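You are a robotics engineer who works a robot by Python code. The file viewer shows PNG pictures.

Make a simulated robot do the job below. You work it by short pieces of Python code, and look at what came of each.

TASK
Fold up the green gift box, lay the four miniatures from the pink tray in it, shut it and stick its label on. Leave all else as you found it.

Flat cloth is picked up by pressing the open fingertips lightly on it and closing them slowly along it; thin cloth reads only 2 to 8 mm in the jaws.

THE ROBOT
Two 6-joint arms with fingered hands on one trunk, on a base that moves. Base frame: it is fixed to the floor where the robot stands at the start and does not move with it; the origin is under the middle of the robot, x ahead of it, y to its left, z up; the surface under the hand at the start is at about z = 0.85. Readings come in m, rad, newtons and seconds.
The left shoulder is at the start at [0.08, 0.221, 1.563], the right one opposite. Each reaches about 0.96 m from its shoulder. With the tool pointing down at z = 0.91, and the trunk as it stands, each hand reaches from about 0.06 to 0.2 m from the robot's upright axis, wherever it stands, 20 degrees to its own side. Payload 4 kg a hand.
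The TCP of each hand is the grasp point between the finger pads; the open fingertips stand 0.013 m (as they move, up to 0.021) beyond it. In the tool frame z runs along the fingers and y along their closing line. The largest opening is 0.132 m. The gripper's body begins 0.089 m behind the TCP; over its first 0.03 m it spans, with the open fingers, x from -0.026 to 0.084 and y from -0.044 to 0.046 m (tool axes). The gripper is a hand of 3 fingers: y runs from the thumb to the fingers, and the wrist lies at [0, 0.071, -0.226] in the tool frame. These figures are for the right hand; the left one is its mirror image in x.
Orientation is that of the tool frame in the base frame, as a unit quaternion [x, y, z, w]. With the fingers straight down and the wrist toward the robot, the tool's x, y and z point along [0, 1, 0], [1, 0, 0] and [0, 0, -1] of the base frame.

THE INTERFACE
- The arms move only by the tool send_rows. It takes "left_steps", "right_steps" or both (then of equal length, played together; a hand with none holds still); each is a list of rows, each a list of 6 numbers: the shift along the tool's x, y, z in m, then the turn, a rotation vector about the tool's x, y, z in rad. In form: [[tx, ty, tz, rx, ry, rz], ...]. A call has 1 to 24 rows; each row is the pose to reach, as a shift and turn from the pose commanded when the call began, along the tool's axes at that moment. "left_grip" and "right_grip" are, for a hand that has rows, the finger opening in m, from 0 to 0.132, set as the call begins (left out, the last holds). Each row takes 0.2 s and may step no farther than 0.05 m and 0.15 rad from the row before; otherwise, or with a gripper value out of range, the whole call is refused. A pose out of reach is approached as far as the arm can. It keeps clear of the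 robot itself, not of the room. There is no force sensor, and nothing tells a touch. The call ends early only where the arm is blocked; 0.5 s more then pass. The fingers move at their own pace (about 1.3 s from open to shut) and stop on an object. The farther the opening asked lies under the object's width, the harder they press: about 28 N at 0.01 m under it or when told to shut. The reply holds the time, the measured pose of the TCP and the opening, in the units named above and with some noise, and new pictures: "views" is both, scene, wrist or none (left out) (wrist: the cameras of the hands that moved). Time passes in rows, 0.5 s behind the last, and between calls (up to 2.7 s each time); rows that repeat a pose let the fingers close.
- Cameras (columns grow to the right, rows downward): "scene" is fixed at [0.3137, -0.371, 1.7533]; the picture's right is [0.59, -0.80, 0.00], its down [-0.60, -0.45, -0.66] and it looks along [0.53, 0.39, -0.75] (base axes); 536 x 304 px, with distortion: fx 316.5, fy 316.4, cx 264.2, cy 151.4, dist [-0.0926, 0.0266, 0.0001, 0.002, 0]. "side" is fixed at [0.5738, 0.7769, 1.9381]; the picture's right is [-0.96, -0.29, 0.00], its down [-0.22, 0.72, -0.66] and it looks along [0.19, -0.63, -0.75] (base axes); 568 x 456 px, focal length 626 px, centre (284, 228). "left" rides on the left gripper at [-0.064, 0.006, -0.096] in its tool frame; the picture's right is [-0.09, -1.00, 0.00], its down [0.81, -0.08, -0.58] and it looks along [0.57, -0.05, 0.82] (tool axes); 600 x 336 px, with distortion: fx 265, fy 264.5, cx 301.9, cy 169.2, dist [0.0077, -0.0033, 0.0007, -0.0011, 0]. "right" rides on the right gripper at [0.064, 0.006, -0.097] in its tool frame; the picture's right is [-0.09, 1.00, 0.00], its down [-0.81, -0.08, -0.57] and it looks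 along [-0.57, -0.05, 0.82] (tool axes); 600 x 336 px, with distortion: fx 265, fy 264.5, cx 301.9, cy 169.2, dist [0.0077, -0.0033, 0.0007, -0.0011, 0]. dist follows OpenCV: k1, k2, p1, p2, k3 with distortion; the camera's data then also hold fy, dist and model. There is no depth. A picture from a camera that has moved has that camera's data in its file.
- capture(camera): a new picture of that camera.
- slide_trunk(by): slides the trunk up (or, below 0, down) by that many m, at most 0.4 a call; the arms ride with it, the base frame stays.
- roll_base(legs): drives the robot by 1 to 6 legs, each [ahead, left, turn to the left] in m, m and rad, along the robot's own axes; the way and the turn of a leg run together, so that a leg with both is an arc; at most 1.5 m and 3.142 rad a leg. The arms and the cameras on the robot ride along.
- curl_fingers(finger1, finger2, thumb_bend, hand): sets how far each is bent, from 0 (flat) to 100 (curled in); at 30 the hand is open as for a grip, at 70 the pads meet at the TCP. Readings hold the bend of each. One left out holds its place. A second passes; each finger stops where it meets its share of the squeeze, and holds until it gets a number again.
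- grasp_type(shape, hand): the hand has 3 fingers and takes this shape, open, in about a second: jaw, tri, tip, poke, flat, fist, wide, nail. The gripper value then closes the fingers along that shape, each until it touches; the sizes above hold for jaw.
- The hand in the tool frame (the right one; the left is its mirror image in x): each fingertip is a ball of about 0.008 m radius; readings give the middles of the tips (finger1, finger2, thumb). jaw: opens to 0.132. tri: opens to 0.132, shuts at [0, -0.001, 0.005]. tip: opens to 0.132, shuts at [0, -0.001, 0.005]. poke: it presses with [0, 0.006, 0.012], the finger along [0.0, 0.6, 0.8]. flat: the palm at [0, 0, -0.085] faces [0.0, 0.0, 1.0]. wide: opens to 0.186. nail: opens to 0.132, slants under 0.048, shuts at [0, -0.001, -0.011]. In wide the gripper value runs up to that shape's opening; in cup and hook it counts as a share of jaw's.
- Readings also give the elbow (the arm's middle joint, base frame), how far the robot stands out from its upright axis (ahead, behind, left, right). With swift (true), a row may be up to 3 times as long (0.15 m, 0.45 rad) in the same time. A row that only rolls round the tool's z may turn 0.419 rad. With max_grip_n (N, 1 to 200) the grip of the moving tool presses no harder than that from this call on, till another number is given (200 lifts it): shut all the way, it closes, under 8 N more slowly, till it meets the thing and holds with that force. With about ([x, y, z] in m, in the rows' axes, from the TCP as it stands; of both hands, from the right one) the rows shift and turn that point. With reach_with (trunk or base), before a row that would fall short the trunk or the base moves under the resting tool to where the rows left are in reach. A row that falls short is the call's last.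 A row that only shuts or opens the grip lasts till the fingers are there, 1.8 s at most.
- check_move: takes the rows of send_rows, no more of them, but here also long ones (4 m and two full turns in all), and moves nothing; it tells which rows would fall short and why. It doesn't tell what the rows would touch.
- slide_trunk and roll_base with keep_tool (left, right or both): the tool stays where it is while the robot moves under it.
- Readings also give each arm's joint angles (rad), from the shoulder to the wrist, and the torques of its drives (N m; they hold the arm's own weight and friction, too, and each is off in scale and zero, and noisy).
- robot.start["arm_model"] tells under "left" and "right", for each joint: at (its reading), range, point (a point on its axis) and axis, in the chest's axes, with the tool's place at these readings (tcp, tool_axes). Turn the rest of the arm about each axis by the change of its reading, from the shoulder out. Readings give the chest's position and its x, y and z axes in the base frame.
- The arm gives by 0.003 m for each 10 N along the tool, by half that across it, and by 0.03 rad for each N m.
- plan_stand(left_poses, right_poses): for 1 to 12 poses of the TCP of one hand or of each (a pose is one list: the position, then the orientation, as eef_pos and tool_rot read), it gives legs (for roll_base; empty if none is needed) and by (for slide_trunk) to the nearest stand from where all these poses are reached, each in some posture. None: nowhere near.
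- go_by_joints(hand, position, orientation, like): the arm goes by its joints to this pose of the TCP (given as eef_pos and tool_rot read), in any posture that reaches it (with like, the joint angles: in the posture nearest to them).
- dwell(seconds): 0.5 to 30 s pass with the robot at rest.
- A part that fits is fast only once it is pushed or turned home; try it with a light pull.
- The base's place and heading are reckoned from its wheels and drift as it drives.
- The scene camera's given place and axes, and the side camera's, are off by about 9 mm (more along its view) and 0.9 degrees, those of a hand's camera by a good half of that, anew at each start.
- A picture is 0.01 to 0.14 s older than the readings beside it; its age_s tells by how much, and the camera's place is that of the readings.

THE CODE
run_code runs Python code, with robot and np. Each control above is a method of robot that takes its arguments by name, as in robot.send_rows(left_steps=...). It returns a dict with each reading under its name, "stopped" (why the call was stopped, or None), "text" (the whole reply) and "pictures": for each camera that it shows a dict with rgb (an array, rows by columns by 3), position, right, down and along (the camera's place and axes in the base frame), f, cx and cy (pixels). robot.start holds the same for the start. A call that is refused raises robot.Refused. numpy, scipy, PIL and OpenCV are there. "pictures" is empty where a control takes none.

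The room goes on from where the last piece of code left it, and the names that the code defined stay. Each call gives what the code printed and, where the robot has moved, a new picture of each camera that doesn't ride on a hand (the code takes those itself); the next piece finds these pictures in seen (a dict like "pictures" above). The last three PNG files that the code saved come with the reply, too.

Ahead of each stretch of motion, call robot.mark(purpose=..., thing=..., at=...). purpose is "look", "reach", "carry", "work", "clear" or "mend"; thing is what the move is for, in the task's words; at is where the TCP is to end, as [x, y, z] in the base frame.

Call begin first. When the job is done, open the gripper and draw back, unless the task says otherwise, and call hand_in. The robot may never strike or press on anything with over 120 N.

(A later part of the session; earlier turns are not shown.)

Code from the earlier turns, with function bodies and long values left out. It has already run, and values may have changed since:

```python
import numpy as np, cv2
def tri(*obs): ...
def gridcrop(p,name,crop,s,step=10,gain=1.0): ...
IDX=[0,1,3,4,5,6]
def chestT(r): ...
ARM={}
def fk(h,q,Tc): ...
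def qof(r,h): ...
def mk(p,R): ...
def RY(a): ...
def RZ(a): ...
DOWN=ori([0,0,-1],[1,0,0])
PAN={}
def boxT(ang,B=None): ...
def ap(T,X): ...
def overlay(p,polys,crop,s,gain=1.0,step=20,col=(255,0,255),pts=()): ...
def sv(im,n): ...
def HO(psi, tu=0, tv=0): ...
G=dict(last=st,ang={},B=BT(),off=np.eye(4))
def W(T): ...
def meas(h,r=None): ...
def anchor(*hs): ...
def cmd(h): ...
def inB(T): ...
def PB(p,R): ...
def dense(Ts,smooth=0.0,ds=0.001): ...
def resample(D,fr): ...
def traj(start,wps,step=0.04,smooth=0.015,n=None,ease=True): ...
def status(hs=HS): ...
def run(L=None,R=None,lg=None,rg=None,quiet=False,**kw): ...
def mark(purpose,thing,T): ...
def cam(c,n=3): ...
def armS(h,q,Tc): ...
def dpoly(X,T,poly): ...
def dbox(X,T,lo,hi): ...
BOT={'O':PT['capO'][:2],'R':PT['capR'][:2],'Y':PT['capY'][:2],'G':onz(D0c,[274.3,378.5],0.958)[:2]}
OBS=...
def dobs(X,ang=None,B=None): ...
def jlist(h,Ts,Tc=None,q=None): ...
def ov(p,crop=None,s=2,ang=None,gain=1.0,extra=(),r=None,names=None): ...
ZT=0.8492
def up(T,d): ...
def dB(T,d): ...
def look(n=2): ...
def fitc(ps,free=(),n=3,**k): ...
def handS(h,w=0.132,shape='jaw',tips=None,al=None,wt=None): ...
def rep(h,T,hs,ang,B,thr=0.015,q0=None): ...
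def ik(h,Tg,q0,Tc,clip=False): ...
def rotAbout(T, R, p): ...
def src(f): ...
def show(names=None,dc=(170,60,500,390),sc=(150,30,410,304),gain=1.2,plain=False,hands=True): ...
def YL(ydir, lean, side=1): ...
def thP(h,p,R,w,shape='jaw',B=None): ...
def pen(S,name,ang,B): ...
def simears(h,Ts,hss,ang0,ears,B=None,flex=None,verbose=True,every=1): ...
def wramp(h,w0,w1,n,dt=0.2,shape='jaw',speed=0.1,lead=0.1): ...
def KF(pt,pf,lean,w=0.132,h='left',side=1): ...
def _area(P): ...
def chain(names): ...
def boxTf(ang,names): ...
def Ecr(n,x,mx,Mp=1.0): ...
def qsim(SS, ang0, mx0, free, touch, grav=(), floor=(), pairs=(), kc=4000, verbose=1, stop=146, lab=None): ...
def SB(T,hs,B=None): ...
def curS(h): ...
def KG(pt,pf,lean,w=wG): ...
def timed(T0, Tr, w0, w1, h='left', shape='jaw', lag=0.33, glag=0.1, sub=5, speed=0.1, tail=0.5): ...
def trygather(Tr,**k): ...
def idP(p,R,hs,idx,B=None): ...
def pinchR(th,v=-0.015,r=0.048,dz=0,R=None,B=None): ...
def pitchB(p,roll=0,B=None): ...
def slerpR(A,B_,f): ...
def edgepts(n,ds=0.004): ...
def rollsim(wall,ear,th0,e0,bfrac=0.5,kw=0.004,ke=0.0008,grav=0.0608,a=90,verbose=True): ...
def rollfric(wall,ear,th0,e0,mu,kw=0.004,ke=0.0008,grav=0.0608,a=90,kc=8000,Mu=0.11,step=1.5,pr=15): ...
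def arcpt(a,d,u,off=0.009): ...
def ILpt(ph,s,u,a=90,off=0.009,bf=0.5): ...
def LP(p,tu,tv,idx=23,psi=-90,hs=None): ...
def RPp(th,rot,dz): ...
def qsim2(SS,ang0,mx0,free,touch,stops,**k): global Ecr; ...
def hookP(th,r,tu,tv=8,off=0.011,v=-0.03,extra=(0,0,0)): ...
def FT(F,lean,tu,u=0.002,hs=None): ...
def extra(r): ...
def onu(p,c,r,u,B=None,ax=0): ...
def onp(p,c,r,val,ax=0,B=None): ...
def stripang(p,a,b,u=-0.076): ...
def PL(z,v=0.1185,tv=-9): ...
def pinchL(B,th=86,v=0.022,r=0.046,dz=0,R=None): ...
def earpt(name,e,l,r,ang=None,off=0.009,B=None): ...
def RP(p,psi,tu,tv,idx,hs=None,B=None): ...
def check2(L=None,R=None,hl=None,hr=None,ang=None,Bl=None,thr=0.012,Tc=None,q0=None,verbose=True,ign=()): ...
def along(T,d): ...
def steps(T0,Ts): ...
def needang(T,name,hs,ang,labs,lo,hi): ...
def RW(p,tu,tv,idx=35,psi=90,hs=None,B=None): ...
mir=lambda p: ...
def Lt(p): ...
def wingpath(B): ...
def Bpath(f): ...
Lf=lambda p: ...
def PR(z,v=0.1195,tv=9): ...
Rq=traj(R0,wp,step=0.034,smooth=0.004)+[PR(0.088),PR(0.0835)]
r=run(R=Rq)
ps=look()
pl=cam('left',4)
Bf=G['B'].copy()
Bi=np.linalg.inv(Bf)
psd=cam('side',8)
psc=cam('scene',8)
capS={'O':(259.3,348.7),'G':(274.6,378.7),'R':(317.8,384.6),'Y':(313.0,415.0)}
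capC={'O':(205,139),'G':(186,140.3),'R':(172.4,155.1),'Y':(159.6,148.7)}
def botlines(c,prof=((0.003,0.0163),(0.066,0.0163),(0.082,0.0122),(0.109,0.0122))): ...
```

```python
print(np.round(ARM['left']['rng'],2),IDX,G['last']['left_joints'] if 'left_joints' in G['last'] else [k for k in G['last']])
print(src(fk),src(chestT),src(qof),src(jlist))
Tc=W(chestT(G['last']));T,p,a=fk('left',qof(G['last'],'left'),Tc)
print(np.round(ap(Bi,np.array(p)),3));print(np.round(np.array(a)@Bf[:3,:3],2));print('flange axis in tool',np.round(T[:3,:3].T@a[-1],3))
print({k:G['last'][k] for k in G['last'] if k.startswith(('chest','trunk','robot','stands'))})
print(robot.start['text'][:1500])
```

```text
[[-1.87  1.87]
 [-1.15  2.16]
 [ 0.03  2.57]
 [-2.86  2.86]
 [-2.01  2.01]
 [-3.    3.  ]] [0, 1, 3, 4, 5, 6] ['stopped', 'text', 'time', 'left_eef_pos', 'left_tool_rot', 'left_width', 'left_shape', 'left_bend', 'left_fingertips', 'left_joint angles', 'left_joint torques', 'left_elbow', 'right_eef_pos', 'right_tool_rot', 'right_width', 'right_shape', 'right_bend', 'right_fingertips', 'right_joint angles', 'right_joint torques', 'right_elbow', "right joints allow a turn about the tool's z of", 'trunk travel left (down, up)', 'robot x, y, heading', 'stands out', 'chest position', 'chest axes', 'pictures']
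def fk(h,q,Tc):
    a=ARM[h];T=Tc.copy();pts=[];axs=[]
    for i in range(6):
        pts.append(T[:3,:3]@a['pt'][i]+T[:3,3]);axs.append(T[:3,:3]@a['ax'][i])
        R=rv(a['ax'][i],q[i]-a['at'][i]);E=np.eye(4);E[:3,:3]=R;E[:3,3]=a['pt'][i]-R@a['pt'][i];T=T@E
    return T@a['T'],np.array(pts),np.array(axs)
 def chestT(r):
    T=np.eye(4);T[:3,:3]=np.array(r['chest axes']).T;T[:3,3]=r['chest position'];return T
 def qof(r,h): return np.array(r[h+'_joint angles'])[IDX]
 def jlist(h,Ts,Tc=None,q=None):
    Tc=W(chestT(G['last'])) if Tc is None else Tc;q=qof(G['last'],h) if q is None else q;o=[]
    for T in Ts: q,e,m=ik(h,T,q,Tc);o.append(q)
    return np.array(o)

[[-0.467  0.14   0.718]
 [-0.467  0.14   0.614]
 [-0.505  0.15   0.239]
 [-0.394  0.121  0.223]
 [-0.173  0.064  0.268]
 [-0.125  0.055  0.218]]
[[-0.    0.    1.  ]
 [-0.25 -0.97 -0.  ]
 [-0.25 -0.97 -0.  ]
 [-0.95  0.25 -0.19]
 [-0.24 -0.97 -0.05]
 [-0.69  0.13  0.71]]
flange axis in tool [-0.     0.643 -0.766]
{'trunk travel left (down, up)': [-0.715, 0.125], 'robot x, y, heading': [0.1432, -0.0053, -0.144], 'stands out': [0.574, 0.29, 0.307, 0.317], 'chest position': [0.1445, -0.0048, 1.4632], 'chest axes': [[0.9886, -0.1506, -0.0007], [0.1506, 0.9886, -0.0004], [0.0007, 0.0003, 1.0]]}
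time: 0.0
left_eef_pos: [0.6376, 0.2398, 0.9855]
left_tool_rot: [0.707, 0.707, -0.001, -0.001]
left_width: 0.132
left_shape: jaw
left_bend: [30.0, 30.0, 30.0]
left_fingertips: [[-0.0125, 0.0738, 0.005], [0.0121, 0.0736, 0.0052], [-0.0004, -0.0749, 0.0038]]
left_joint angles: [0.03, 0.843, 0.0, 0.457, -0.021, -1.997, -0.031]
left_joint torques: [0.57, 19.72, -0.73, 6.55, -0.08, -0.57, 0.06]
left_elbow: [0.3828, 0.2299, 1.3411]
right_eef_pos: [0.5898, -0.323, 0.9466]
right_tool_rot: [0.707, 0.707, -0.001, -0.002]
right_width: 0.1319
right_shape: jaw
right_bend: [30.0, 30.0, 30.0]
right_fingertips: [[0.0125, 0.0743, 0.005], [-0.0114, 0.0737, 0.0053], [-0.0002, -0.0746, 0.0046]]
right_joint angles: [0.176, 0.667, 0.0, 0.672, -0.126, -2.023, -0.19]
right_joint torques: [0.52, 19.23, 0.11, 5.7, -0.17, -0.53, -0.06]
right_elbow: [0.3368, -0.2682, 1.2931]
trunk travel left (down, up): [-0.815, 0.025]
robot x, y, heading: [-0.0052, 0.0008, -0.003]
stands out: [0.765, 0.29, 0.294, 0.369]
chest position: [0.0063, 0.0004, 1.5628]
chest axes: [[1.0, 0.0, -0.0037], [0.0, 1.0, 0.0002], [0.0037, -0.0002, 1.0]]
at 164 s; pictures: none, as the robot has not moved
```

```python
status()
BOTB={'O':(0.0598,0.2471),'G':(0.0105,0.2888),'R':(-0.0608,0.2686),'Y':(-0.0746,0.3222)}
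for k,v in BOTB.items(): BOT[k]=ap(Bf,[*v,0])[:2]
angR=dict(G['ang']);hB=handS('left',0.032)
def ikw(h,T,Tc,q0=None):
    best=None
    for q6 in((-2.2,0,2.2) if q0 is None else (None,)):
        q=np.array([-0.1,0.1,1.6,0,-1.3,q6]) if q0 is None else q0
        q,e,m=ik(h,T,q,Tc)
        q[5]=(q[5]+np.pi)%(2*np.pi)-np.pi;q[3]=(q[3]+np.pi)%(2*np.pi)-np.pi
        m=np.minimum(q-ARM[h]['rng'][:,0],ARM[h]['rng'][:,1]-q)
        sc=m.min() if e<2e-3 else -9
        if best is None or sc>best[0]+0.01: best=(sc,q,int(m.argmin()))
        if sc>0.1: break
    return best
def graspT(th):
    # tool pose in the bottle frame (z up along the bottle, closing line along y); th>0: camera on the bottom side
    return RY(-th)@RZ(-90)@DOWN
def clear(h,T,q,Tc,hs,ang,skip=()):
    s,l=hs;s2,l2=armS(h,q,Tc);X=np.vstack([ap(T,s[:,:3]),s2[:,:3]]);r=np.r_[s[:,3],s2[:,3]];l=np.r_[l,l2]
    return min((float((d-r).min()),k,str(l[(d-r).argmin()])) for k,d in dobs(X,ang,Bf).items() if k not in skip)
for dz in(0,0.1):
    Tc=W(chestT(G['last']));Tc[2,3]+=dz
    print('== trunk',dz,'PLACE  (beta = direction of the bottle bottom: 0 back, 90 left, 180 front, 270 right)')
    for th in(-85,-70,-55,-45,45,55,70,85):
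        o=[]
        for be in range(0,360,30):
            Rb=RZ(be)@RY(-90);bdir=-Rb[:,2]
            R=Rb@graspT(th)
            if R[2,2]>0: R=Rb@RZ(180)@graspT(th)
            T=Bf@mk(np.array([0.012,0,0.018])+bdir*0.004,R);sc,q,j=ikw('left',T,Tc)
            if sc>0.03:
                c=clear('left',T,q,Tc,hB,angR,('base','table'));o.append('%d:q6 %.1f m%.2f c%.0f%s'%(be,q[5],sc,c[0]*1000,c[2][:3] if c[0]<0.005 else ''))
        print(th,' | '.join(o))
```

```text
left t 163.8 pos [-83.5  25.2  47.8] err [2.7 0.8 4.1] rot [ 0.1 -0.2  0.2] w 0.0015 tips [[-89.2, 36.6, 41.3], [-90.5, 12.3, 46.6], [-76.4, 24.4, 45.5]] q [-0.23 -0.21  1.97 -0.05 -0.99 -2.82] tq [ 0.24  1.63  4.83 -0.13 -0.49 -0.03]
right t 163.8 pos [   3.3 -136.6   93.1] err [-1.   2.1  4.3] rot [ 0.2 -0.1  0.3] w 0.0262 tips [[-6.2, -114.6, 88.1], [15.9, -115.8, 95.8], [4.9, -157.4, 85.6]] q [-0.48  0.2   1.66 -0.63 -1.82 -1.16] tq [ 1.53  9.42  3.4  -0.35 -0.06 -0.02]
== trunk 0 PLACE  (beta = direction of the bottle bottom: 0 back, 90 left, 180 front, 270 right)
-85 0:q6 -1.2 m0.22 c25 | 150:q6 1.3 m0.17 c-21wri | 180:q6 1.8 m0.44 c-14cam | 210:q6 2.2 m0.74 c-3cam | 240:q6 2.8 m0.21 c15 | 270:q6 -2.8 m0.23 c8 | 300:q6 -2.1 m0.83 c15 | 330:q6 -1.6 m0.52 c29
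-70 0:q6 -1.0 m0.34 c-4cam | 30:q6 -0.6 m0.04 c4cam | 120:q6 1.0 m0.03 c-43wri | 150:q6 1.4 m0.16 c-42wri | 180:q6 1.8 m0.34 c-47wri | 210:q6 2.2 m0.61 c-6cam | 240:q6 2.7 m0.30 c10 | 270:q6 -2.9 m0.09 c5 | 300:q6 -2.1 m0.90 c20 | 330:q6 -1.5 m0.72 c-1cam
-55 0:q6 -0.8 m0.49 c-1cam | 30:q6 -0.4 m0.10 c-14cam | 210:q6 2.2 m0.53 c-49wri | 240:q6 2.6 m0.37 c-4bod | 300:q6 -2.1 m0.86 c2cam | 330:q6 -1.3 m0.94 c-10cam
-45 0:q6 -0.6 m0.58 c0bod | 30:q6 -0.2 m0.14 c-11cam | 240:q6 2.6 m0.43 c-14bod | 300:q6 -2.3 m0.74 c-4cam | 330:q6 -1.1 m0.94 c-9cam
45 0:q6 1.1 m0.94 c0bod | 30:q6 2.4 m0.61 c1bod | 90:q6 -2.5 m0.47 c5bod | 300:q6 0.2 m0.17 c12 | 330:q6 0.6 m0.62 c1bod
55 0:q6 1.3 m0.93 c20 | 30:q6 2.2 m0.76 c19 | 90:q6 -2.6 m0.41 c8 | 120:q6 -2.2 m0.51 c-4bod | 300:q6 0.4 m0.13 c24 | 330:q6 0.8 m0.53 c19
70 0:q6 1.5 m0.76 c26 | 30:q6 2.2 m0.83 c33 | 90:q6 -2.7 m0.35 c8 | 120:q6 -2.2 m0.58 c10 | 150:q6 -1.8 m0.32 c-1wri | 180:q6 -1.3 m0.14 c-47wri | 300:q6 0.6 m0.06 c2wri | 330:q6 1.1 m0.38 c27
85 0:q6 1.7 m0.55 c-5cam | 30:q6 2.2 m0.83 c7 | 60:q6 2.8 m0.16 c15 | 90:q6 -2.7 m0.27 c8 | 120:q6 -2.2 m0.71 c15 | 150:q6 -1.7 m0.41 c33 | 180:q6 -1.3 m0.15 c12 | 330:q6 1.2 m0.24 c1cam
== trunk 0.1 PLACE  (beta = direction of the bottle bottom: 0 back, 90 left, 180 front, 270 right)
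-85 0:q6 -1.0 m0.50 c25 | 30:q6 -0.5 m0.34 c6 | 150:q6 1.1 m0.48 c-21wri | 180:q6 1.5 m0.70 c-14cam | 210:q6 2.0 m0.99 c-3cam | 240:q6 2.6 m0.35 c15 | 270:q6 -2.7 m0.30 c8 | 300:q6 -1.9 m1.07 c15 | 330:q6 -1.4 m0.77 c29
-70 0:q6 -0.8 m0.58 c-4cam | 30:q6 -0.3 m0.36 c4cam | 210:q6 1.9 m0.64 c-6cam | 240:q6 2.5 m0.54 c10 | 300:q6 -1.9 m1.07 c20 | 330:q6 -1.3 m0.95 c-1cam
-55 0:q6 -0.5 m0.69 c-1cam | 30:q6 -0.1 m0.39 c-14cam | 240:q6 2.3 m0.64 c-4bod | 270:q6 2.9 m0.15 c-13cam | 300:q6 -2.0 m0.97 c2cam | 330:q6 -1.0 m1.17 c-10cam
-45 0:q6 -0.3 m0.75 c0bod | 30:q6 0.2 m0.43 c-11cam | 270:q6 2.6 m0.41 c-14cam | 300:q6 -2.4 m0.59 c-4cam | 330:q6 -0.7 m1.12 c-9cam
45 0:q6 0.7 m1.12 c0bod | 30:q6 2.7 m0.31 c1bod | 60:q6 -2.5 m0.45 c12 | 300:q6 -0.1 m0.44 c12 | 330:q6 0.3 m0.79 c1bod
55 0:q6 1.0 m1.17 c20 | 30:q6 2.2 m0.81 c19 | 60:q6 -2.8 m0.21 c25 | 90:q6 -2.2 m0.59 c8 | 300:q6 0.1 m0.40 c24 | 330:q6 0.6 m0.73 c19
70 0:q6 1.3 m0.99 c26 | 30:q6 2.0 m0.99 c33 | 90:q6 -2.4 m0.60 c8 | 120:q6 -1.9 m0.60 c10 | 300:q6 0.4 m0.37 c2wri | 330:q6 0.8 m0.61 c27
85 0:q6 1.5 m0.80 c-5cam | 30:q6 2.0 m1.02 c7 | 60:q6 2.8 m0.22 c15 | 90:q6 -2.6 m0.42 c8 | 120:q6 -1.9 m0.97 c15 | 150:q6 -1.5 m0.68 c33 | 180:q6 -1.0 m0.44 c12 | 300:q6 0.5 m0.40 c-25wri | 330:q6 1.0 m0.52 c1cam
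at 164 s; pictures: none, as the robot has not moved
```

```python
def dbot(X,T):
    # bottle frame: origin at the bottom's middle, z along the axis
    Y=ap(np.linalg.inv(T),X);rr=np.hypot(Y[:,0],Y[:,1]);zs=np.r_[np.linspace(0,0.068,18),np.linspace(0.07,0.084,6),np.linspace(0.086,0.108,8)]
    R_=np.interp(zs,[0,0.068,0.084,0.108],[0.016,0.016,0.0123,0.0123])
    d=np.hypot(np.maximum(rr[:,None]-R_[None],0),Y[:,2:3]-zs[None]).min(1)
    return np.where(d<0.002,rr-np.interp(Y[:,2],zs,R_),d)
def GT(th,g): R=graspT(th);return mk(np.array([0,0,g])-R@[0,0,0.0045],R)
def layB(v,io=0,roll=0,ub=0.068,yaw=0,dz=0):
    # bottle pose in the box: bottom toward the back wall, cap end raised by io
    R=RZ(yaw)@RY(-(90-io))@RZ(180+roll);return Bf@mk([ub,v,0.002+0.016*np.cos(np.radians(io))+dz],R)
def fine(hs):
    s,l=hs;o=[s];ll=[l]
    for k in range(3):
        a=s[12*k:12*k+12];o.append((a[1:]+a[:-1])/2);ll.append(l[12*k:12*k+11])
    return np.vstack(o),np.concatenate(ll)
hO=fine(handS('left',0.040));angR.update(SR=88.5,SL=88.5)
T=layB(0,10)@GT(50,0.052);print(np.round(inB(T),3))
for th,io in((50,3),(50,8),(50,12),(56,8),(44,8)):
    print('th',th,'io',io)
    for roll in(-24,-16,-8,0,8,16,24):
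        T=layB(0,io,roll)@GT(th,0.054);S=SB(T,hO,Bf);X=ap(Bf,S[:,:3]);r_=S[:,3]
        fl=(S[:,2]-r_).min()-0.002
        vs=np.arange(0.033,0.08,0.001)
        pL=next(v for v in vs if (dbot(X,layB(v))-r_).min()>0.001);pR=next(v for v in vs if (dbot(X,layB(-v))-r_).min()>0.001)
        Ts=boxT(angR,Bf)
        def wall(v,n): return (dpoly(X+Bf[:3,1]*v,Ts[n],PAN[n]['poly'])-r_).min()
        ws=np.arange(0.0,0.1,0.001)
        wL=next((v for v in ws if min(wall(v,'IL'),wall(v,'TL'))<0.003),0.1);wR=next((v for v in ws if min(wall(-v,'IR'),wall(-v,'TR'))<0.003),0.1)
        print('  roll',roll,'tv',round(np.degrees(np.arcsin(inB(T)[1,2]))),'floor %.0f pitchL %.0f pitchR %.0f wallL %.0f wallR %.0f F %.0f lid %.0f'%(fl*1e3,pL*1e3,pR*1e3,wL*1e3,wR*1e3,wall(0,'F')*1e3,min(wall(0,'lid'),wall(0,'B'))*1e3))
```

```text
[[-0.866 -0.     0.5    0.015]
 [-0.     1.     0.     0.   ]
 [-0.5    0.    -0.866  0.031]
 [ 0.     0.     0.     1.   ]]
th 50 io 3
Traceback (most recent call last):
  File "code167", line 25, in <module>
    pL=next(v for v in vs if (dbot(X,layB(v))-r_).min()>0.001);pR=next(v for v in vs if (dbot(X,layB(-v))-r_).min()>0.001)
                                                                  ~~~~^^^^^^^^^^^^^^^^^^^^^^^^^^^^^^^^^^^^^^^^^^^^^^^^^^^^
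StopIteration
at 164 s; pictures: none, as the robot has not moved
```

```python
Ts=boxT(angR,Bf)
for th,io in((50,3),(50,8),(50,12),(56,8),(44,8)):
    print('th',th,'io',io)
    for roll in(-24,-16,-8,0,8,16,24):
        T=layB(0,io,roll)@GT(th,0.054);S=SB(T,hO,Bf);X=ap(Bf,S[:,:3]);r_=S[:,3]
        fl=(S[:,2]-r_).min()-0.002
        vs=np.arange(0.033,0.1,0.001)
        pL=next((v for v in vs if (dbot(X,layB(v))-r_).min()>0.001),0.1);pR=next((v for v in vs if (dbot(X,layB(-v))-r_).min()>0.001),0.1)
        def wall(v,n): return (dpoly(X+Bf[:3,1]*v,Ts[n],PAN[n]['poly'])-r_).min()
        ws=np.arange(0.0,0.1,0.001)
        wL=next((v for v in ws if min(wall(v,'IL'),wall(v,'TL'))<0.003),0.1);wR=next((v for v in ws if min(wall(-v,'IR'),wall(-v,'TR'))<0.003),0.1)
        print('  roll',roll,'tv',round(np.degrees(np.arcsin(inB(T)[1,2]))),'floor %.0f pitchL %.0f pitchR %.0f wallL %.0f wallR %.0f F %.0f lid %.0f'%(fl*1e3,pL*1e3,pR*1e3,wL*1e3,wR*1e3,wall(0,'F')*1e3,min(wall(0,'lid'),wall(0,'B'))*1e3))
```

```text
th 50 io 3
  roll -24 tv 18 floor -1 pitchL 53 pitchR 81 wallL 70 wallR 38 F 6 lid 47
  roll -16 tv 12 floor 3 pitchL 55 pitchR 70 wallL 63 wallR 41 F 11 lid 47
  roll -8 tv 6 floor 7 pitchL 58 pitchR 63 wallL 58 wallR 45 F 14 lid 47
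  roll 0 tv 0 floor 3 pitchL 62 pitchR 57 wallL 53 wallR 49 F 17 lid 47
  roll 8 tv -6 floor -1 pitchL 64 pitchR 53 wallL 47 wallR 55 F 14 lid 47
  roll 16 tv -12 floor -4 pitchL 69 pitchR 50 wallL 42 wallR 61 F 11 lid 47
  roll 24 tv -18 floor -7 pitchL 77 pitchR 47 wallL 38 wallR 69 F 6 lid 47
th 50 io 8
  roll -24 tv 18 floor 4 pitchL 50 pitchR 73 wallL 70 wallR 39 F 18 lid 46
  roll -16 tv 12 floor 8 pitchL 52 pitchR 65 wallL 64 wallR 41 F 24 lid 46
  roll -8 tv 6 floor 12 pitchL 55 pitchR 58 wallL 58 wallR 45 F 28 lid 46
  roll 0 tv 0 floor 9 pitchL 58 pitchR 54 wallL 53 wallR 49 F 31 lid 47
  roll 8 tv -6 floor 5 pitchL 62 pitchR 51 wallL 47 wallR 55 F 28 lid 47
  roll 16 tv -12 floor 1 pitchL 65 pitchR 48 wallL 42 wallR 62 F 24 lid 47
  roll 24 tv -18 floor -2 pitchL 69 pitchR 43 wallL 38 wallR 69 F 18 lid 47
th 50 io 12
  roll -24 tv 18 floor 8 pitchL 48 pitchR 68 wallL 70 wallR 39 F 28 lid 44
  roll -16 tv 12 floor 11 pitchL 51 pitchR 60 wallL 64 wallR 41 F 34 lid 45
  roll -8 tv 6 floor 15 pitchL 52 pitchR 55 wallL 58 wallR 45 F 38 lid 45
  roll 0 tv 0 floor 13 pitchL 55 pitchR 52 wallL 53 wallR 49 F 41 lid 46
  roll 8 tv -6 floor 9 pitchL 59 pitchR 49 wallL 47 wallR 55 F 38 lid 46
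  roll 16 tv -12 floor 6 pitchL 62 pitchR 44 wallL 42 wallR 62 F 34 lid 47
  roll 24 tv -18 floor 3 pitchL 66 pitchR 37 wallL 38 wallR 71 F 28 lid 47
th 56 io 8
  roll -24 tv 20 floor 4 pitchL 49 pitchR 73 wallL 71 wallR 38 F 30 lid 43
  roll -16 tv 13 floor 8 pitchL 52 pitchR 64 wallL 65 wallR 40 F 35 lid 43
  roll -8 tv 7 floor 12 pitchL 54 pitchR 58 wallL 59 wallR 44 F 39 lid 43
  roll 0 tv 0 floor 10 pitchL 57 pitchR 53 wallL 53 wallR 49 F 42 lid 43
  roll 8 tv -7 floor 6 pitchL 61 pitchR 51 wallL 47 wallR 55 F 39 lid 43
  roll 16 tv -13 floor 2 pitchL 64 pitchR 48 wallL 42 wallR 62 F 35 lid 43
  roll 24 tv -20 floor -1 pitchL 70 pitchR 43 wallL 37 wallR 71 F 30 lid 44
th 44 io 8
  roll -24 tv 16 floor 4 pitchL 51 pitchR 74 wallL 68 wallR 40 F 7 lid 47
  roll -16 tv 11 floor 8 pitchL 53 pitchR 65 wallL 62 wallR 42 F 12 lid 47
  roll -8 tv 6 floor 11 pitchL 56 pitchR 59 wallL 57 wallR 45 F 16 lid 47
  roll 0 tv 0 floor 8 pitchL 59 pitchR 54 wallL 53 wallR 49 F 19 lid 47
  roll 8 tv -6 floor 4 pitchL 62 pitchR 51 wallL 48 wallR 54 F 16 lid 48
  roll 16 tv -11 floor 0 pitchL 65 pitchR 48 wallL 43 wallR 61 F 12 lid 48
  roll 24 tv -16 floor -3 pitchL 72 pitchR 43 wallL 39 wallR 67 F 7 lid 48
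at 164 s; pictures: none, as the robot has not moved
```

```python
def flappt(name,ph,a,d,ang,off=0.009):
    A=dict(ang);A[name]=ph;T=boxTf(A,chain([name]))[name];s=1 if name=='fL' else -1
    return ap(T,[0.157+a,s*(0.1115+d),-off])
def RQ(p,psi,tu,tv,idx,hs): return idP(p,HO(psi,tu,tv),hs,idx,Bf)
angR=dict(G['ang']);angF=dict(angR,B=91.5,lid=3)
print(np.round(flappt('fR',0,0.062,0.053,angR),4),np.round(flappt('fR',0,0.062,0.053,angF),4),np.round(flappt('fR',100,0.062,0.053,angF),4))
hX=handS('right',0.04);q=None
for ph,A,psi,tu,tv in((0,angR,160,5,38),(0,angF,160,5,38),(30,angF,158,6,37),(60,angF,156,8,36),(100,angF,152,10,35)):
    T=RQ(flappt('fR',ph,0.062,0.053,A),psi,tu,tv,35,hX);print(ph,np.round(inB(T)[:3,3],3))
    s,l=hX;X=ap(T,s[:,:3]);Ts=boxT(dict(A,fR=ph),Bf);d=dpoly(X,Ts['fR'],PAN['fR']['poly'])-s[:,3]
    print('   ',{k:round(d[l==k].min()*1000) for k in set(l)},'thumb shaft',np.round(d[24:36]*1000))
    q=rep('right',T,hX,dict(A,fR=ph),Bf,q0=q,thr=0.02)
```

```text
[ 0.0978 -0.1645  0.1404] [ 0.0806 -0.1645  0.142 ] [ 0.018  -0.1112  0.1371]
0 [ 0.07  -0.158  0.148]
    {np.str_('wrist'): 139, np.str_('cam'): 85, np.str_('f1'): 39, np.str_('body'): 34, np.str_('th'): 0, np.str_('f2'): 32} thumb shaft [30. 23. 20. 19. 21. 15.  9.  5.  4.  3.  2.  0.]
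  q [-0.09  0.24  1.66  0.25 -1.14 -2.48] m 0.52 e 0.0 th-fR 0;
0 [ 0.053 -0.158  0.149]
    {np.str_('wrist'): 135, np.str_('cam'): 81, np.str_('f1'): 39, np.str_('body'): 33, np.str_('th'): 0, np.str_('f2'): 29} thumb shaft [30. 24. 23. 23. 25. 19. 13.  7.  5.  4.  2.  0.]
  q [-0.09  0.2   1.72  0.24 -1.16 -2.47] m 0.53 e 0.0 th-fR 0;
30 [ 0.026 -0.154  0.147]
    {np.str_('wrist'): 134, np.str_('cam'): 82, np.str_('f1'): 37, np.str_('body'): 36, np.str_('th'): 0, np.str_('f2'): 33} thumb shaft [35. 31. 30. 31. 33. 27. 21. 14. 11.  7.  4.  0.]
  q [-0.12  0.12  1.82  0.18 -1.18 -2.4 ] m 0.6 e 0.0 th-fR 0;
60 [ 0.004 -0.136  0.145]
    {np.str_('wrist'): 137, np.str_('cam'): 88, np.str_('f1'): 32, np.str_('body'): 42, np.str_('th'): 0, np.str_('f2'): 32} thumb shaft [42. 38. 37. 38. 38. 32. 24. 17. 13.  9.  5. -0.]
  q [-0.19  0.05  1.9   0.08 -1.17 -2.29] m 0.67 e 0.0 th-fR -0;
100 [-0.008 -0.1    0.144]
    {np.str_('wrist'): 143, np.str_('cam'): 97, np.str_('f1'): 33, np.str_('body'): 50, np.str_('th'): 0, np.str_('f2'): 28} thumb shaft [50. 45. 40. 36. 32. 27. 21. 15. 11.  8.  4. -0.]
  q [-0.31  0.04  1.92 -0.08 -1.18 -2.09] m 0.65 e 0.0 th-fR -0;
at 164 s; pictures: none, as the robot has not moved
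```

```python
T0=cmd('right');Rm=meas('right')
wp=[dB(Rm,(0.002,-0.004,0.014)),RQ((0.040,-0.180,0.108),112,14,18,35,hX),RQ((0.082,-0.195,0.122),137,9,27,35,hX),RQ((0.112,-0.185,0.134),154,6,32,35,hX),RQ(flappt('fR',0,0.062,0.053,angR,off=0.014),160,5,34,35,hX)]
Ra=traj(T0,wp,n=11,smooth=0.008,ease=False)
phs=[(0,0.7),(12,1),(30,1),(48,1),(66,1),(83,1),(95,1),(101,1)]
mixA=lambda f:dict(angR,B=angR['B']+(91.5-angR['B'])*f,lid=3*f)
Rb=[RQ(flappt('fR',ph,0.062,0.053,mixA(f)),160-0.06*ph,5+0.04*ph,34,35,hX) for ph,f in phs]
print(steps(T0,Ra+Rb))
check2(R=Ra+Rb,hr=hX,ang=[angR]*11+[dict(mixA(f),fR=ph) for ph,f in phs],thr=0.012,ign=(('l','F'),))
check2(R=Ra[1:],hr=hX,ang=angR,thr=0.015,ign=(('l','F'),))
```

```text
(np.float64(0.0218), 0.115)
n 19 jointmargin {'left': (0.18, 5, 18), 'right': (0.22, 4, 0)} maxdq {'left': 0.0, 'right': 0.13} qend {'left': [-0.23, -0.2, 1.94, -0.04, -0.98, -2.83], 'right': [-0.31, 0.05, 1.92, -0.07, -1.19, -2.13]}
   r th-fR -0@14 ; LR - 94@18,body,f2
n 10 jointmargin {'left': (0.18, 5, 9), 'right': (0.3, 4, 0)} maxdq {'left': 0.0, 'right': 0.13} qend {'left': [-0.23, -0.2, 1.94, -0.04, -0.98, -2.83], 'right': [-0.11, 0.26, 1.65, 0.17, -1.15, -2.47]}
   r th-fR 5@9 ; r f2-fR 15@8 ; LR - 124@0,wrist,wrist
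at 164 s; pictures: none, as the robot has not moved
```

```python
mark('work','right flap of the lid of the green gift box',Rb[-1])
r=run(R=Ra+Rb,rg=0.04)
G['ang'].update(B=91,lid=1,fR=98)
ps=look();fitc(ps,('F','B','lid','fR'),n=4);show(gain=1.3)
```

```text
right t 168.2 pos [-10.8 -99.5 145.5] err [-2.5  0.1  1.4] rot [-0.1 -0.2  0.2] w 0.0389 tips [[-39.9, -92.8, 138.8], [-29.6, -75.3, 151.5], [14.3, -109.0, 138.5]] q [-0.32  0.03  1.95 -0.07 -1.2  -2.13] tq [-0.58 10.15  6.12  0.43  0.69  0.12]
fit: shift [-2.1 90.8  0. ] rot [0.   0.   1.94] {'F': (85.0, 87), 'B': (91.5, 51), 'lid': (2.9, 0), 'fR': (105.0, 76)} med 0.35 642
fit: shift [-2.1 90.8  0. ] rot [0.   0.   1.95] {'F': (85.0, 88), 'B': (91.5, 51), 'lid': (2.9, 0), 'fR': (104.9, 76)} med 0.35 646
fit: shift [-2.1 90.8  0. ] rot [0.   0.   1.95] {'F': (85.0, 88), 'B': (91.5, 51), 'lid': (2.9, 0), 'fR': (105.0, 76)} med 0.34 646
fit: shift [-2.1 90.8  0. ] rot [0.   0.   1.95] {'F': (85.0, 88), 'B': (91.5, 51), 'lid': (2.9, 0), 'fR': (104.8, 76)} med 0.36 647
at 168 s; pictures: scene, side, a.png, b.png
```

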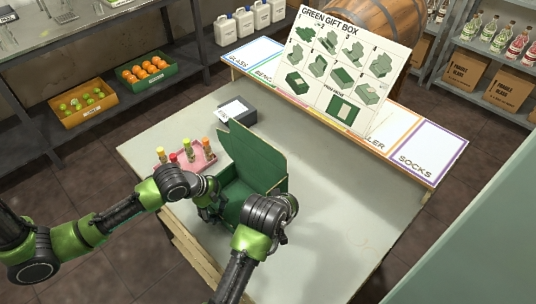

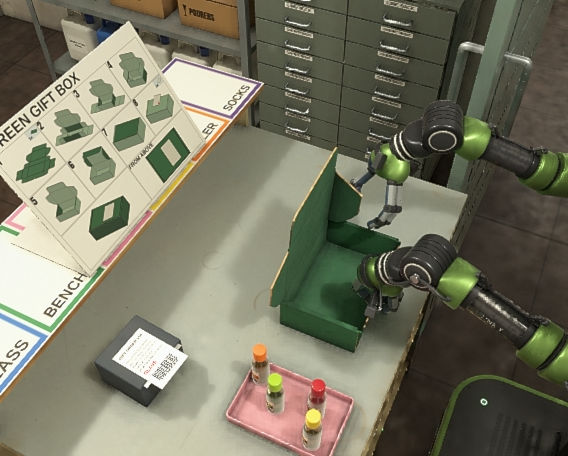

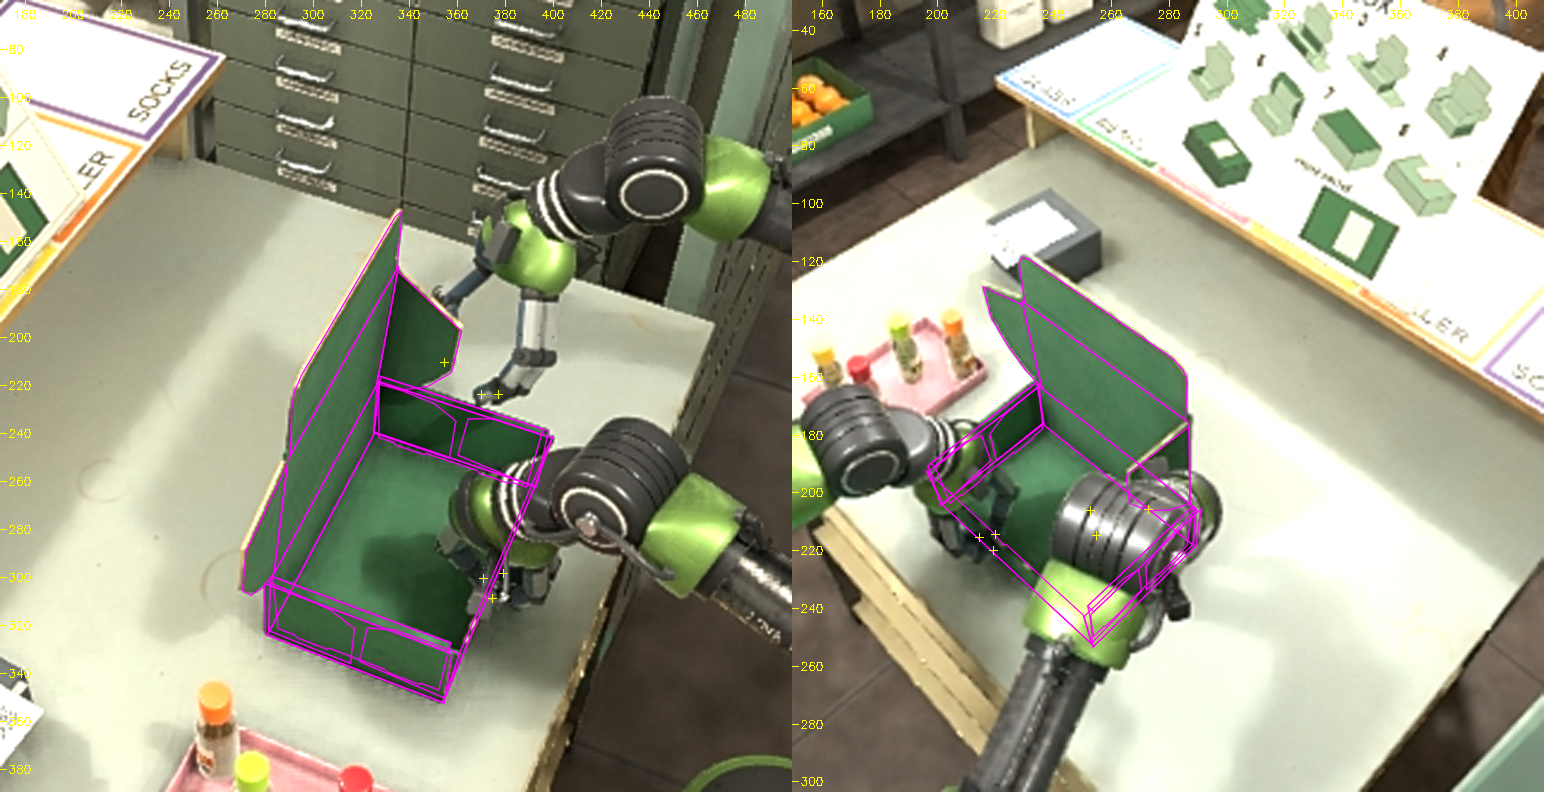

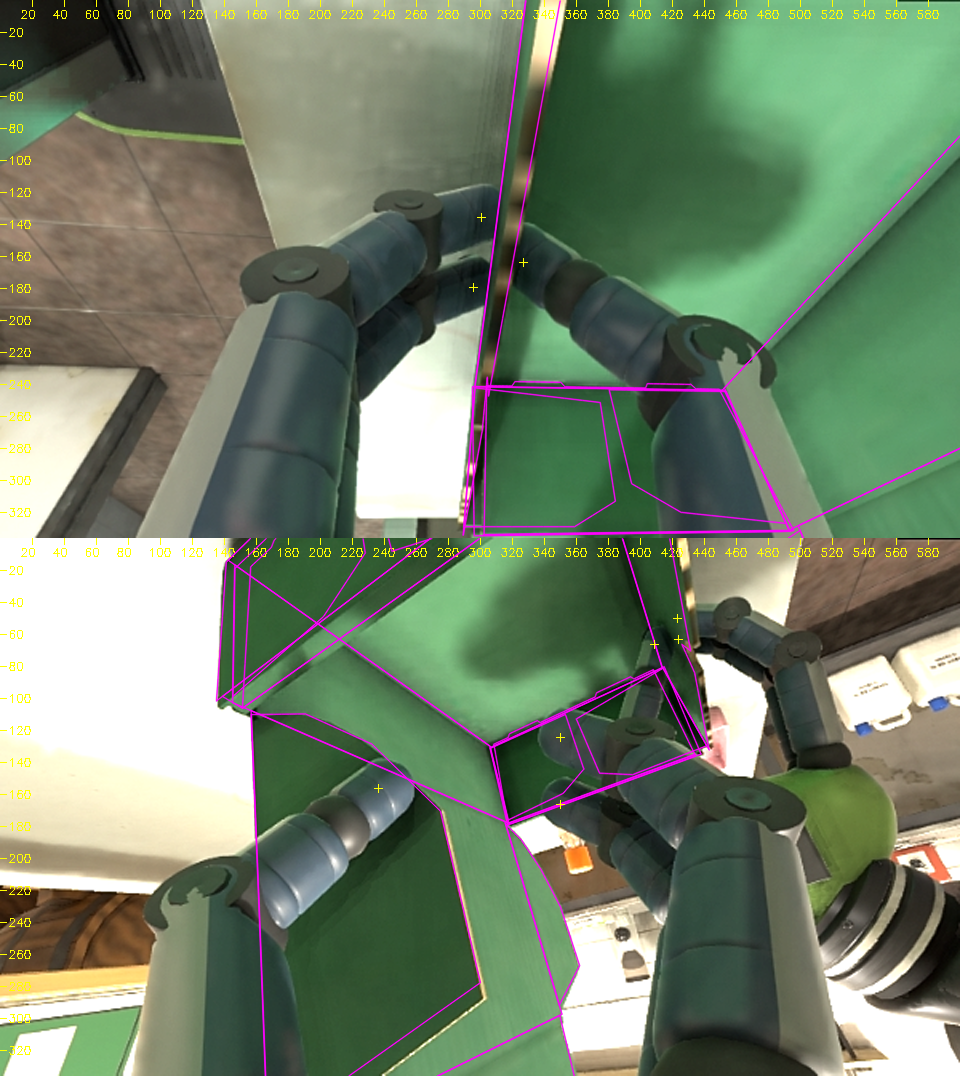

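```python
Bf=G['B'].copy();Bi=np.linalg.inv(Bf);angR=dict(G['ang'],fR=50)
BOTW={k:np.r_[v,ZT+0.003] for k,v in BOT.items()}
TH_,GG=52,0.050
def upB(k,az): return mk(BOTW[k],Bf[:3,:3]@RZ(az))
hP=fine(handS('left',0.05))
Tc=W(chestT(G['last']))
def pickclear(k,az,others,th=TH_,g=GG):
    T=upB(k,az)@GT(th,g);sc,q,j=ikw('left',T,Tc);res={}
    for d in(0,-0.025,-0.05,-0.08):
        X=ap(along(T,d),hP[0][:,:3]);r_=hP[0][:,3]
        o={n:v for n,v in dobs(X,angR,Bf).items() if not n.startswith('bot')}
        for n in others: o[n]=dbot(X,upB(n,0))
        for n,v in o.items():
            c=(v-r_).min()
            if n not in res or c<res[n][0]: res[n]=(c,hP[1][(v-r_).argmin()])
    n=min(res,key=lambda n:res[n][0]);return sc,q,res[n][0],n,res[n][1]
for k,oth in(('R','YGO'),('O','RYG'),('Y','GO'),('G','YO'),('G','O'),('O','GY'),('O','G'),('O',''),('G','')):
    o=[]
    for az in range(-30,91,15):
        sc,q,c,n,l=pickclear(k,az,oth);o.append('%d: q6 %.1f m%.2f c%.0f %s-%s'%(az,q[5],sc,c*1000,l,n))
    print(k,oth,' | '.join(o))
for v,io,roll in((0.07,7,-26),(0.02,6,-22),(-0.052,6,2)):
    T=layB(v,io,roll)@GT(TH_,GG);sc,q,j=ikw('left',T,Tc);print(v,np.round(q,2),round(sc,2))
```

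```text
R YGO -30: q6 -2.7 m0.28 c-19 th-Y | -15: q6 -1.8 m0.67 c-23 th-Y | 0: q6 -1.0 m0.66 c-14 th-Y | 15: q6 -0.7 m0.69 c-5 th-Y | 30: q6 -0.5 m0.57 c1 th-Y | 45: q6 -0.4 m0.28 c8 th-Y | 60: q6 -0.2 m0.04 c16 th-Y | 75: q6 -0.0 m-0.15 c-7 cam-F | 90: q6 0.2 m-0.28 c-14 cam-TL
O RYG -30: q6 -2.2 m0.76 c-23 cam-Y | -15: q6 -1.4 m0.91 c-23 cam-R | 0: q6 -0.9 m0.92 c-20 th-G | 15: q6 -0.7 m0.85 c-22 th-G | 30: q6 -0.5 m0.55 c-11 th-G | 45: q6 -0.3 m0.30 c-4 cam-SL | 60: q6 -0.1 m0.10 c-22 wrist-lid | 75: q6 0.2 m-0.02 c-54 wrist-tuck | 90: q6 0.5 m-9.00 c-31 body-lid
Y GO -30: q6 -2.9 m0.05 c17 f1-tray | -15: q6 -2.3 m0.68 c17 f1-tray | 0: q6 -1.4 m0.67 c17 f1-tray | 15: q6 -0.8 m0.68 c17 f1-tray | 30: q6 -0.6 m0.74 c17 f1-tray | 45: q6 -0.4 m0.42 c17 f1-tray | 60: q6 -0.3 m0.16 c17 f1-tray | 75: q6 -0.1 m-0.05 c17 f1-tray | 90: q6 0.1 m-0.22 c9 wrist-tuck
G YO -30: q6 -2.6 m0.43 c-13 body-Y | -15: q6 -1.7 m0.82 c-13 body-Y | 0: q6 -1.1 m0.81 c-13 body-Y | 15: q6 -0.8 m0.85 c-21 th-Y | 30: q6 -0.6 m0.63 c-6 th-Y | 45: q6 -0.4 m0.35 c1 f2-O | 60: q6 -0.2 m0.12 c-4 f2-O | 75: q6 -0.0 m-0.05 c-24 wrist-lid | 90: q6 0.3 m-0.15 c-41 wrist-lid
G O -30: q6 -2.6 m0.43 c17 f1-tray | -15: q6 -1.7 m0.82 c17 f1-tray | 0: q6 -1.1 m0.81 c17 f1-tray | 15: q6 -0.8 m0.85 c12 f2-O | 30: q6 -0.6 m0.63 c8 f2-O | 45: q6 -0.4 m0.35 c1 f2-O | 60: q6 -0.2 m0.12 c-4 f2-O | 75: q6 -0.0 m-0.05 c-24 wrist-lid | 90: q6 0.3 m-0.15 c-41 wrist-lid
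O GY -30: q6 -2.2 m0.76 c-23 cam-Y | -15: q6 -1.4 m0.91 c-16 th-G | 0: q6 -0.9 m0.92 c-20 th-G | 15: q6 -0.7 m0.85 c-22 th-G | 30: q6 -0.5 m0.55 c-11 th-G | 45: q6 -0.3 m0.30 c-4 cam-SL | 60: q6 -0.1 m0.10 c-22 wrist-lid | 75: q6 0.2 m-0.02 c-54 wrist-tuck | 90: q6 0.5 m-9.00 c-31 body-lid
O G -30: q6 -2.2 m0.76 c-7 th-G | -15: q6 -1.4 m0.91 c-16 th-G | 0: q6 -0.9 m0.92 c-20 th-G | 15: q6 -0.7 m0.85 c-22 th-G | 30: q6 -0.5 m0.55 c-11 th-G | 45: q6 -0.3 m0.30 c-4 cam-SL | 60: q6 -0.1 m0.10 c-22 wrist-lid | 75: q6 0.2 m-0.02 c-54 wrist-tuck | 90: q6 0.5 m-9.00 c-31 body-lid
O  -30: q6 -2.2 m0.76 c17 f1-tray | -15: q6 -1.4 m0.91 c17 f1-tray | 0: q6 -0.9 m0.92 c17 f1-tray | 15: q6 -0.7 m0.85 c17 f1-tray | 30: q6 -0.5 m0.55 c17 f1-tray | 45: q6 -0.3 m0.30 c-4 cam-SL | 60: q6 -0.1 m0.10 c-22 wrist-lid | 75: q6 0.2 m-0.02 c-54 wrist-tuck | 90: q6 0.5 m-9.00 c-31 body-lid
G  -30: q6 -2.6 m0.43 c17 f1-tray | -15: q6 -1.7 m0.82 c17 f1-tray | 0: q6 -1.1 m0.81 c17 f1-tray | 15: q6 -0.8 m0.85 c17 f1-tray | 30: q6 -0.6 m0.63 c17 f1-tray | 45: q6 -0.4 m0.35 c17 f1-tray | 60: q6 -0.2 m0.12 c8 cam-SL | 75: q6 -0.0 m-0.05 c-24 wrist-lid | 90: q6 0.3 m-0.15 c-41 wrist-lid
0.07 [-0.21 -0.02  1.69  0.24 -1.22  1.42] 0.79
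0.02 [-0.3  -0.    1.66  0.25 -1.15  1.53] 0.86
-0.052 [-0.29 -0.01  1.63  0.66 -0.97  1.49] 0.94
at 168 s; pictures: none, as the robot has not moved
```

```python
for k,oth,rg in(('Y','RGO',range(-60,31,10)),('R','YGO',range(42,62,4)),('R','GO',range(10,60,10)),('G','O',range(-5,30,5)),('O','',range(15,45,5))):
    o=[]
    for az in rg:
        sc,q,c,n,l=pickclear(k,az,oth);o.append('%d: q%s m%.2f c%.0f %s-%s'%(az,np.round(q[3:],1),sc,c*1000,l,n))
    print(k,oth,' | '.join(o))
```

```text
Y RGO -60: q[ 1.  -1.2  2.9] m0.13 c17 f1-tray | -50: q[ 1. -1.  3.] m0.01 c17 f1-tray | -40: q[ 0.9 -0.9  3.1] m-0.13 c13 f2-R | -30: q[ 0.8 -0.7 -2.9] m0.05 c8 f2-R | -20: q[ 0.5 -0.5 -2.6] m0.41 c3 f2-R | -10: q[-0.  -0.4 -2. ] m0.69 c-0 f2-R | 0: q[-0.6 -0.5 -1.4] m0.67 c-3 f2-R | 10: q[-0.9 -0.8 -1. ] m0.68 c-7 f2-R | 20: q[-1.  -1.  -0.7] m0.70 c-12 f2-R | 30: q[-1.1 -1.3 -0.6] m0.74 c-15 f2-R
R YGO 42: q[-1.1 -1.7 -0.4] m0.33 c6 th-Y | 46: q[-1.1 -1.7 -0.4] m0.26 c8 th-Y | 50: q[-1.1 -1.8 -0.3] m0.19 c11 th-Y | 54: q[-1.  -1.9 -0.3] m0.13 c13 th-Y | 58: q[-1.  -1.9 -0.2] m0.07 c15 th-Y
R GO 10: q[-1.  -0.9 -0.8] m0.68 c17 f1-tray | 20: q[-1.1 -1.2 -0.6] m0.71 c17 f1-tray | 30: q[-1.1 -1.4 -0.5] m0.57 c17 f1-tray | 40: q[-1.1 -1.6 -0.4] m0.37 c17 f1-tray | 50: q[-1.1 -1.8 -0.3] m0.19 c17 f1-tray
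G O -5: q[-0.7 -0.6 -1.3] m0.81 c17 f1-tray | 0: q[-0.8 -0.7 -1.1] m0.81 c17 f1-tray | 5: q[-0.9 -0.8 -1. ] m0.82 c16 f2-O | 10: q[-1.  -0.9 -0.8] m0.83 c14 f2-O | 15: q[-1.  -1.  -0.8] m0.85 c12 f2-O | 20: q[-1.  -1.2 -0.7] m0.85 c10 f2-O | 25: q[-1.1 -1.3 -0.6] m0.74 c9 f2-O
O  15: q[-1.  -1.2 -0.7] m0.85 c17 f1-tray | 20: q[-1.1 -1.3 -0.6] m0.75 c17 f1-tray | 25: q[-1.1 -1.4 -0.6] m0.65 c17 f1-tray | 30: q[-1.1 -1.5 -0.5] m0.55 c17 f1-tray | 35: q[-1.1 -1.5 -0.4] m0.46 c12 cam-TL | 40: q[-1.1 -1.6 -0.4] m0.38 c3 cam-SL
at 168 s; pictures: none, as the robot has not moved
```

```python
anchor('right');R0=cmd('right');angN=dict(G['ang'])
wp=[RQ(flappt('fR',75,0.062,0.053,angN,off=0.010),155,8,34,35,hX),RQ(flappt('fR',48,0.062,0.055,angN,off=0.018),157,7,32,35,hX),RQ((0.022,-0.215,0.138),160,6,28,35,hX)]
Rw=traj(R0,wp,n=6,smooth=0.01)
L0=cmd('left');Lm=meas('left')
PK={'R':upB('R',50)@GT(TH_,GG)}
pre=along(PK['R'],-0.065)
Rl0=inB(Lm)[:3,:3]
wp=[up(Lm,0.062),PB((-0.085,0.085,0.165),HO(215,8,-6)),PB((-0.10,0.16,0.17),HO(265,24,4)),along(PK['R'],-0.12)@mk([0,0,0],np.eye(3)),pre]
wp[3]=up(wp[3],0.012)
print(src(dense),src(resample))
Lg=traj(L0,wp,n=20,smooth=0.02,ease=False);print(steps(L0,Lg))
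h44=handS('left',0.045)
check2(Lg[2:],Rw[2:],hl=h44,hr=hX,ang=angR,thr=0.02)
print(np.round(jlist('left',Lg)[:,3:],2).tolist())
```

```text
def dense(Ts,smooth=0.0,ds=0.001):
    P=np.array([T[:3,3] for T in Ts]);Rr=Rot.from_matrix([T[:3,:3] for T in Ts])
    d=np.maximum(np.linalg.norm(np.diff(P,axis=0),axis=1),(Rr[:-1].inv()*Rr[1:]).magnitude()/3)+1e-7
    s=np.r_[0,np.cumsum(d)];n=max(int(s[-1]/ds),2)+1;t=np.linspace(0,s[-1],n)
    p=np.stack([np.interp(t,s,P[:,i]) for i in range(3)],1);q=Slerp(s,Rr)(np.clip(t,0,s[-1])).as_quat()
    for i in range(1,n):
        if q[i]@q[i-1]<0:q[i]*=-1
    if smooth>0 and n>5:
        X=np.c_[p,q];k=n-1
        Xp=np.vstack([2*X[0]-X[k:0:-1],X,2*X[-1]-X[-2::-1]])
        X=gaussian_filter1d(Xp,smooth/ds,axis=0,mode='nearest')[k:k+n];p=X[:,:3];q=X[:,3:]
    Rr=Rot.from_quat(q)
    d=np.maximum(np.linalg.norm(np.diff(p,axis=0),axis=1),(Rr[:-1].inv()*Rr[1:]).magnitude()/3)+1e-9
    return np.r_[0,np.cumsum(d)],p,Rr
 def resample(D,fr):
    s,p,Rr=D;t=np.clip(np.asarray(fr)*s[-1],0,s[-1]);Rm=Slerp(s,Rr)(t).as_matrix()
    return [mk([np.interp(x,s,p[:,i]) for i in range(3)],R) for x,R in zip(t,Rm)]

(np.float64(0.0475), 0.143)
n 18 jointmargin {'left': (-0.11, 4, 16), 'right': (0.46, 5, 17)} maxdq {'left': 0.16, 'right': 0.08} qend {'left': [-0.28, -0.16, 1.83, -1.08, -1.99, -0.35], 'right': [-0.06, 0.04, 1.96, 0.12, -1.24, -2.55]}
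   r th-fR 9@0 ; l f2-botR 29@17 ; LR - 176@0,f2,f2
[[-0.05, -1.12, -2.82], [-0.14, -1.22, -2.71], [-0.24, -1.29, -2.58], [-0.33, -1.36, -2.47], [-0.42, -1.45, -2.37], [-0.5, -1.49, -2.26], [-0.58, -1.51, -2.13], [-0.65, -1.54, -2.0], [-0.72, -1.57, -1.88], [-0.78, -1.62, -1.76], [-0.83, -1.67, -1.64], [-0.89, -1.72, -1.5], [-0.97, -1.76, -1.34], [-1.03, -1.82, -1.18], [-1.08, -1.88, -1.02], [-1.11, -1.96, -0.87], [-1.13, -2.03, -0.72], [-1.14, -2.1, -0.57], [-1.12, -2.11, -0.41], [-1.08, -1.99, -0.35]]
at 168 s; pictures: none, as the robot has not moved
```

```python
for dz in(0,0.07):
    Tc=W(chestT(G['last']));Tc[2,3]+=dz;print('trunk',dz)
    for pos in((-0.06,0.25,0.10),(-0.04,0.16,0.15),(-0.03,0.05,0.13)):
        o=[]
        for psi in(300,330,360,390,420):
            o.append('%d: '%psi+' '.join('%.2f'%ikw('left',PB(pos,HO(psi,tu,0)),Tc)[1][4] for tu in(30,45,60)))
        print(pos,' | '.join(o))
for az in(20,44):
    R=inB(upB('R',az)@GT(TH_,GG))[:3,:3];z=R[:,2];print(az,np.round(z,2),np.round(R[:,1],2))
```

```text
trunk 0
(-0.06, 0.25, 0.1) 300: -1.67 -1.35 -0.98 | 330: -1.95 -1.63 -1.25 | 360: -2.12 -1.81 -1.45 | 390: -2.14 -1.87 -1.56 | 420: -2.01 -1.79 -1.58
(-0.04, 0.16, 0.15) 300: -1.93 -1.65 -1.34 | 330: -2.17 -1.87 -1.50 | 360: -2.27 -1.96 -1.57 | 390: -2.20 -1.91 -1.55 | 420: -1.99 -1.73 -1.44
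(-0.03, 0.05, 0.13) 300: -2.03 -1.80 -1.57 | 330: -2.19 -1.92 -1.60 | 360: -2.20 -1.90 -1.54 | 390: -2.05 -1.74 -1.37 | 420: -1.77 -1.47 -1.13
trunk 0.07
(-0.06, 0.25, 0.1) 300: -1.49 -1.17 -0.82 | 330: -1.76 -1.43 -1.05 | 360: -1.92 -1.60 -1.25 | 390: -1.95 -1.67 -1.39 | 420: -1.85 -1.64 -1.45
(-0.04, 0.16, 0.15) 300: -1.76 -1.48 -1.19 | 330: -1.98 -1.67 -1.30 | 360: -2.07 -1.75 -1.36 | 390: -2.01 -1.71 -1.36 | 420: -1.82 -1.56 -1.29
(-0.03, 0.05, 0.13) 300: -1.87 -1.65 -1.43 | 330: -2.00 -1.73 -1.42 | 360: -2.00 -1.69 -1.33 | 390: -1.86 -1.54 -1.17 | 420: -1.60 -1.30 -0.96
20 [ 0.74  0.27 -0.62] [ 0.34 -0.94  0.  ]
44 [ 0.57  0.55 -0.62] [ 0.69 -0.72  0.  ]
at 168 s; pictures: none, as the robot has not moved
```

```python
PK={'R':upB('R',46)@GT(TH_,GG)}
def back(T,dh,dz=0):
    z=T[:3,2].copy();z[2]=0;z/=np.linalg.norm(z);T=T.copy();T[:3,3]+=-z*dh+[0,0,dz];return T
pre=back(PK['R'],0.048,0.008)
wp=[up(Lm,0.060),PB((-0.112,0.085,0.125),HO(215,16,-6)),PB((-0.135,0.155,0.112),HO(262,38,4)),back(upB('R',34)@GT(54,GG),0.072,0.022),pre]
wp[3][:3,3]=ap(Bf,(-0.122,0.212,0.080))
Lg=traj(L0,wp,n=21,smooth=0.02,ease=False);print(steps(L0,Lg))
check2(Lg[1:]+[PK['R']],Rw[1:],hl=h44,hr=hX,ang=angR,thr=0.02)
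J=jlist('left',Lg);print(np.round(J[:,2:],2).tolist())
print([np.round(inB(T)[:3,3]*1000).tolist() for T in Lg[:5]])
```

```text
(np.float64(0.0413), 0.124)
n 21 jointmargin {'left': (0.14, 4, 19), 'right': (0.46, 5, 20)} maxdq {'left': 0.16, 'right': 0.09} qend {'left': [-0.13, -0.12, 1.68, -1.07, -1.75, -0.36], 'right': [-0.06, 0.04, 1.96, 0.12, -1.24, -2.55]}
   r th-fR -8@0 ; l f1-botR 7@20 ; l f2-botR 7@20 ; l th-botR 8@20 ; l th-botY 9@20 ; l f1-tray 17@20 ; l th-tray 27@20 ; LR - 139@0,th,f2
[[2.05, -0.05, -1.1, -2.82], [2.14, -0.12, -1.16, -2.72], [2.17, -0.23, -1.15, -2.59], [2.21, -0.33, -1.16, -2.45], [2.23, -0.43, -1.18, -2.31], [2.25, -0.53, -1.2, -2.17], [2.26, -0.62, -1.22, -2.03], [2.27, -0.69, -1.21, -1.87], [2.27, -0.76, -1.22, -1.72], [2.26, -0.83, -1.24, -1.56], [2.25, -0.89, -1.27, -1.41], [2.24, -0.94, -1.31, -1.27], [2.22, -0.99, -1.36, -1.12], [2.19, -1.03, -1.42, -0.99], [2.15, -1.06, -1.49, -0.85], [2.1, -1.09, -1.55, -0.73], [2.05, -1.1, -1.62, -0.61], [2.0, -1.1, -1.68, -0.5], [1.95, -1.1, -1.74, -0.39], [1.87, -1.08, -1.8, -0.34], [1.77, -1.06, -1.87, -0.31]]
[[-83.0, 25.0, 85.0], [-87.0, 35.0, 110.0], [-92.0, 46.0, 114.0], [-98.0, 57.0, 117.0], [-104.0, 68.0, 120.0]]
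at 168 s; pictures: none, as the robot has not moved
```

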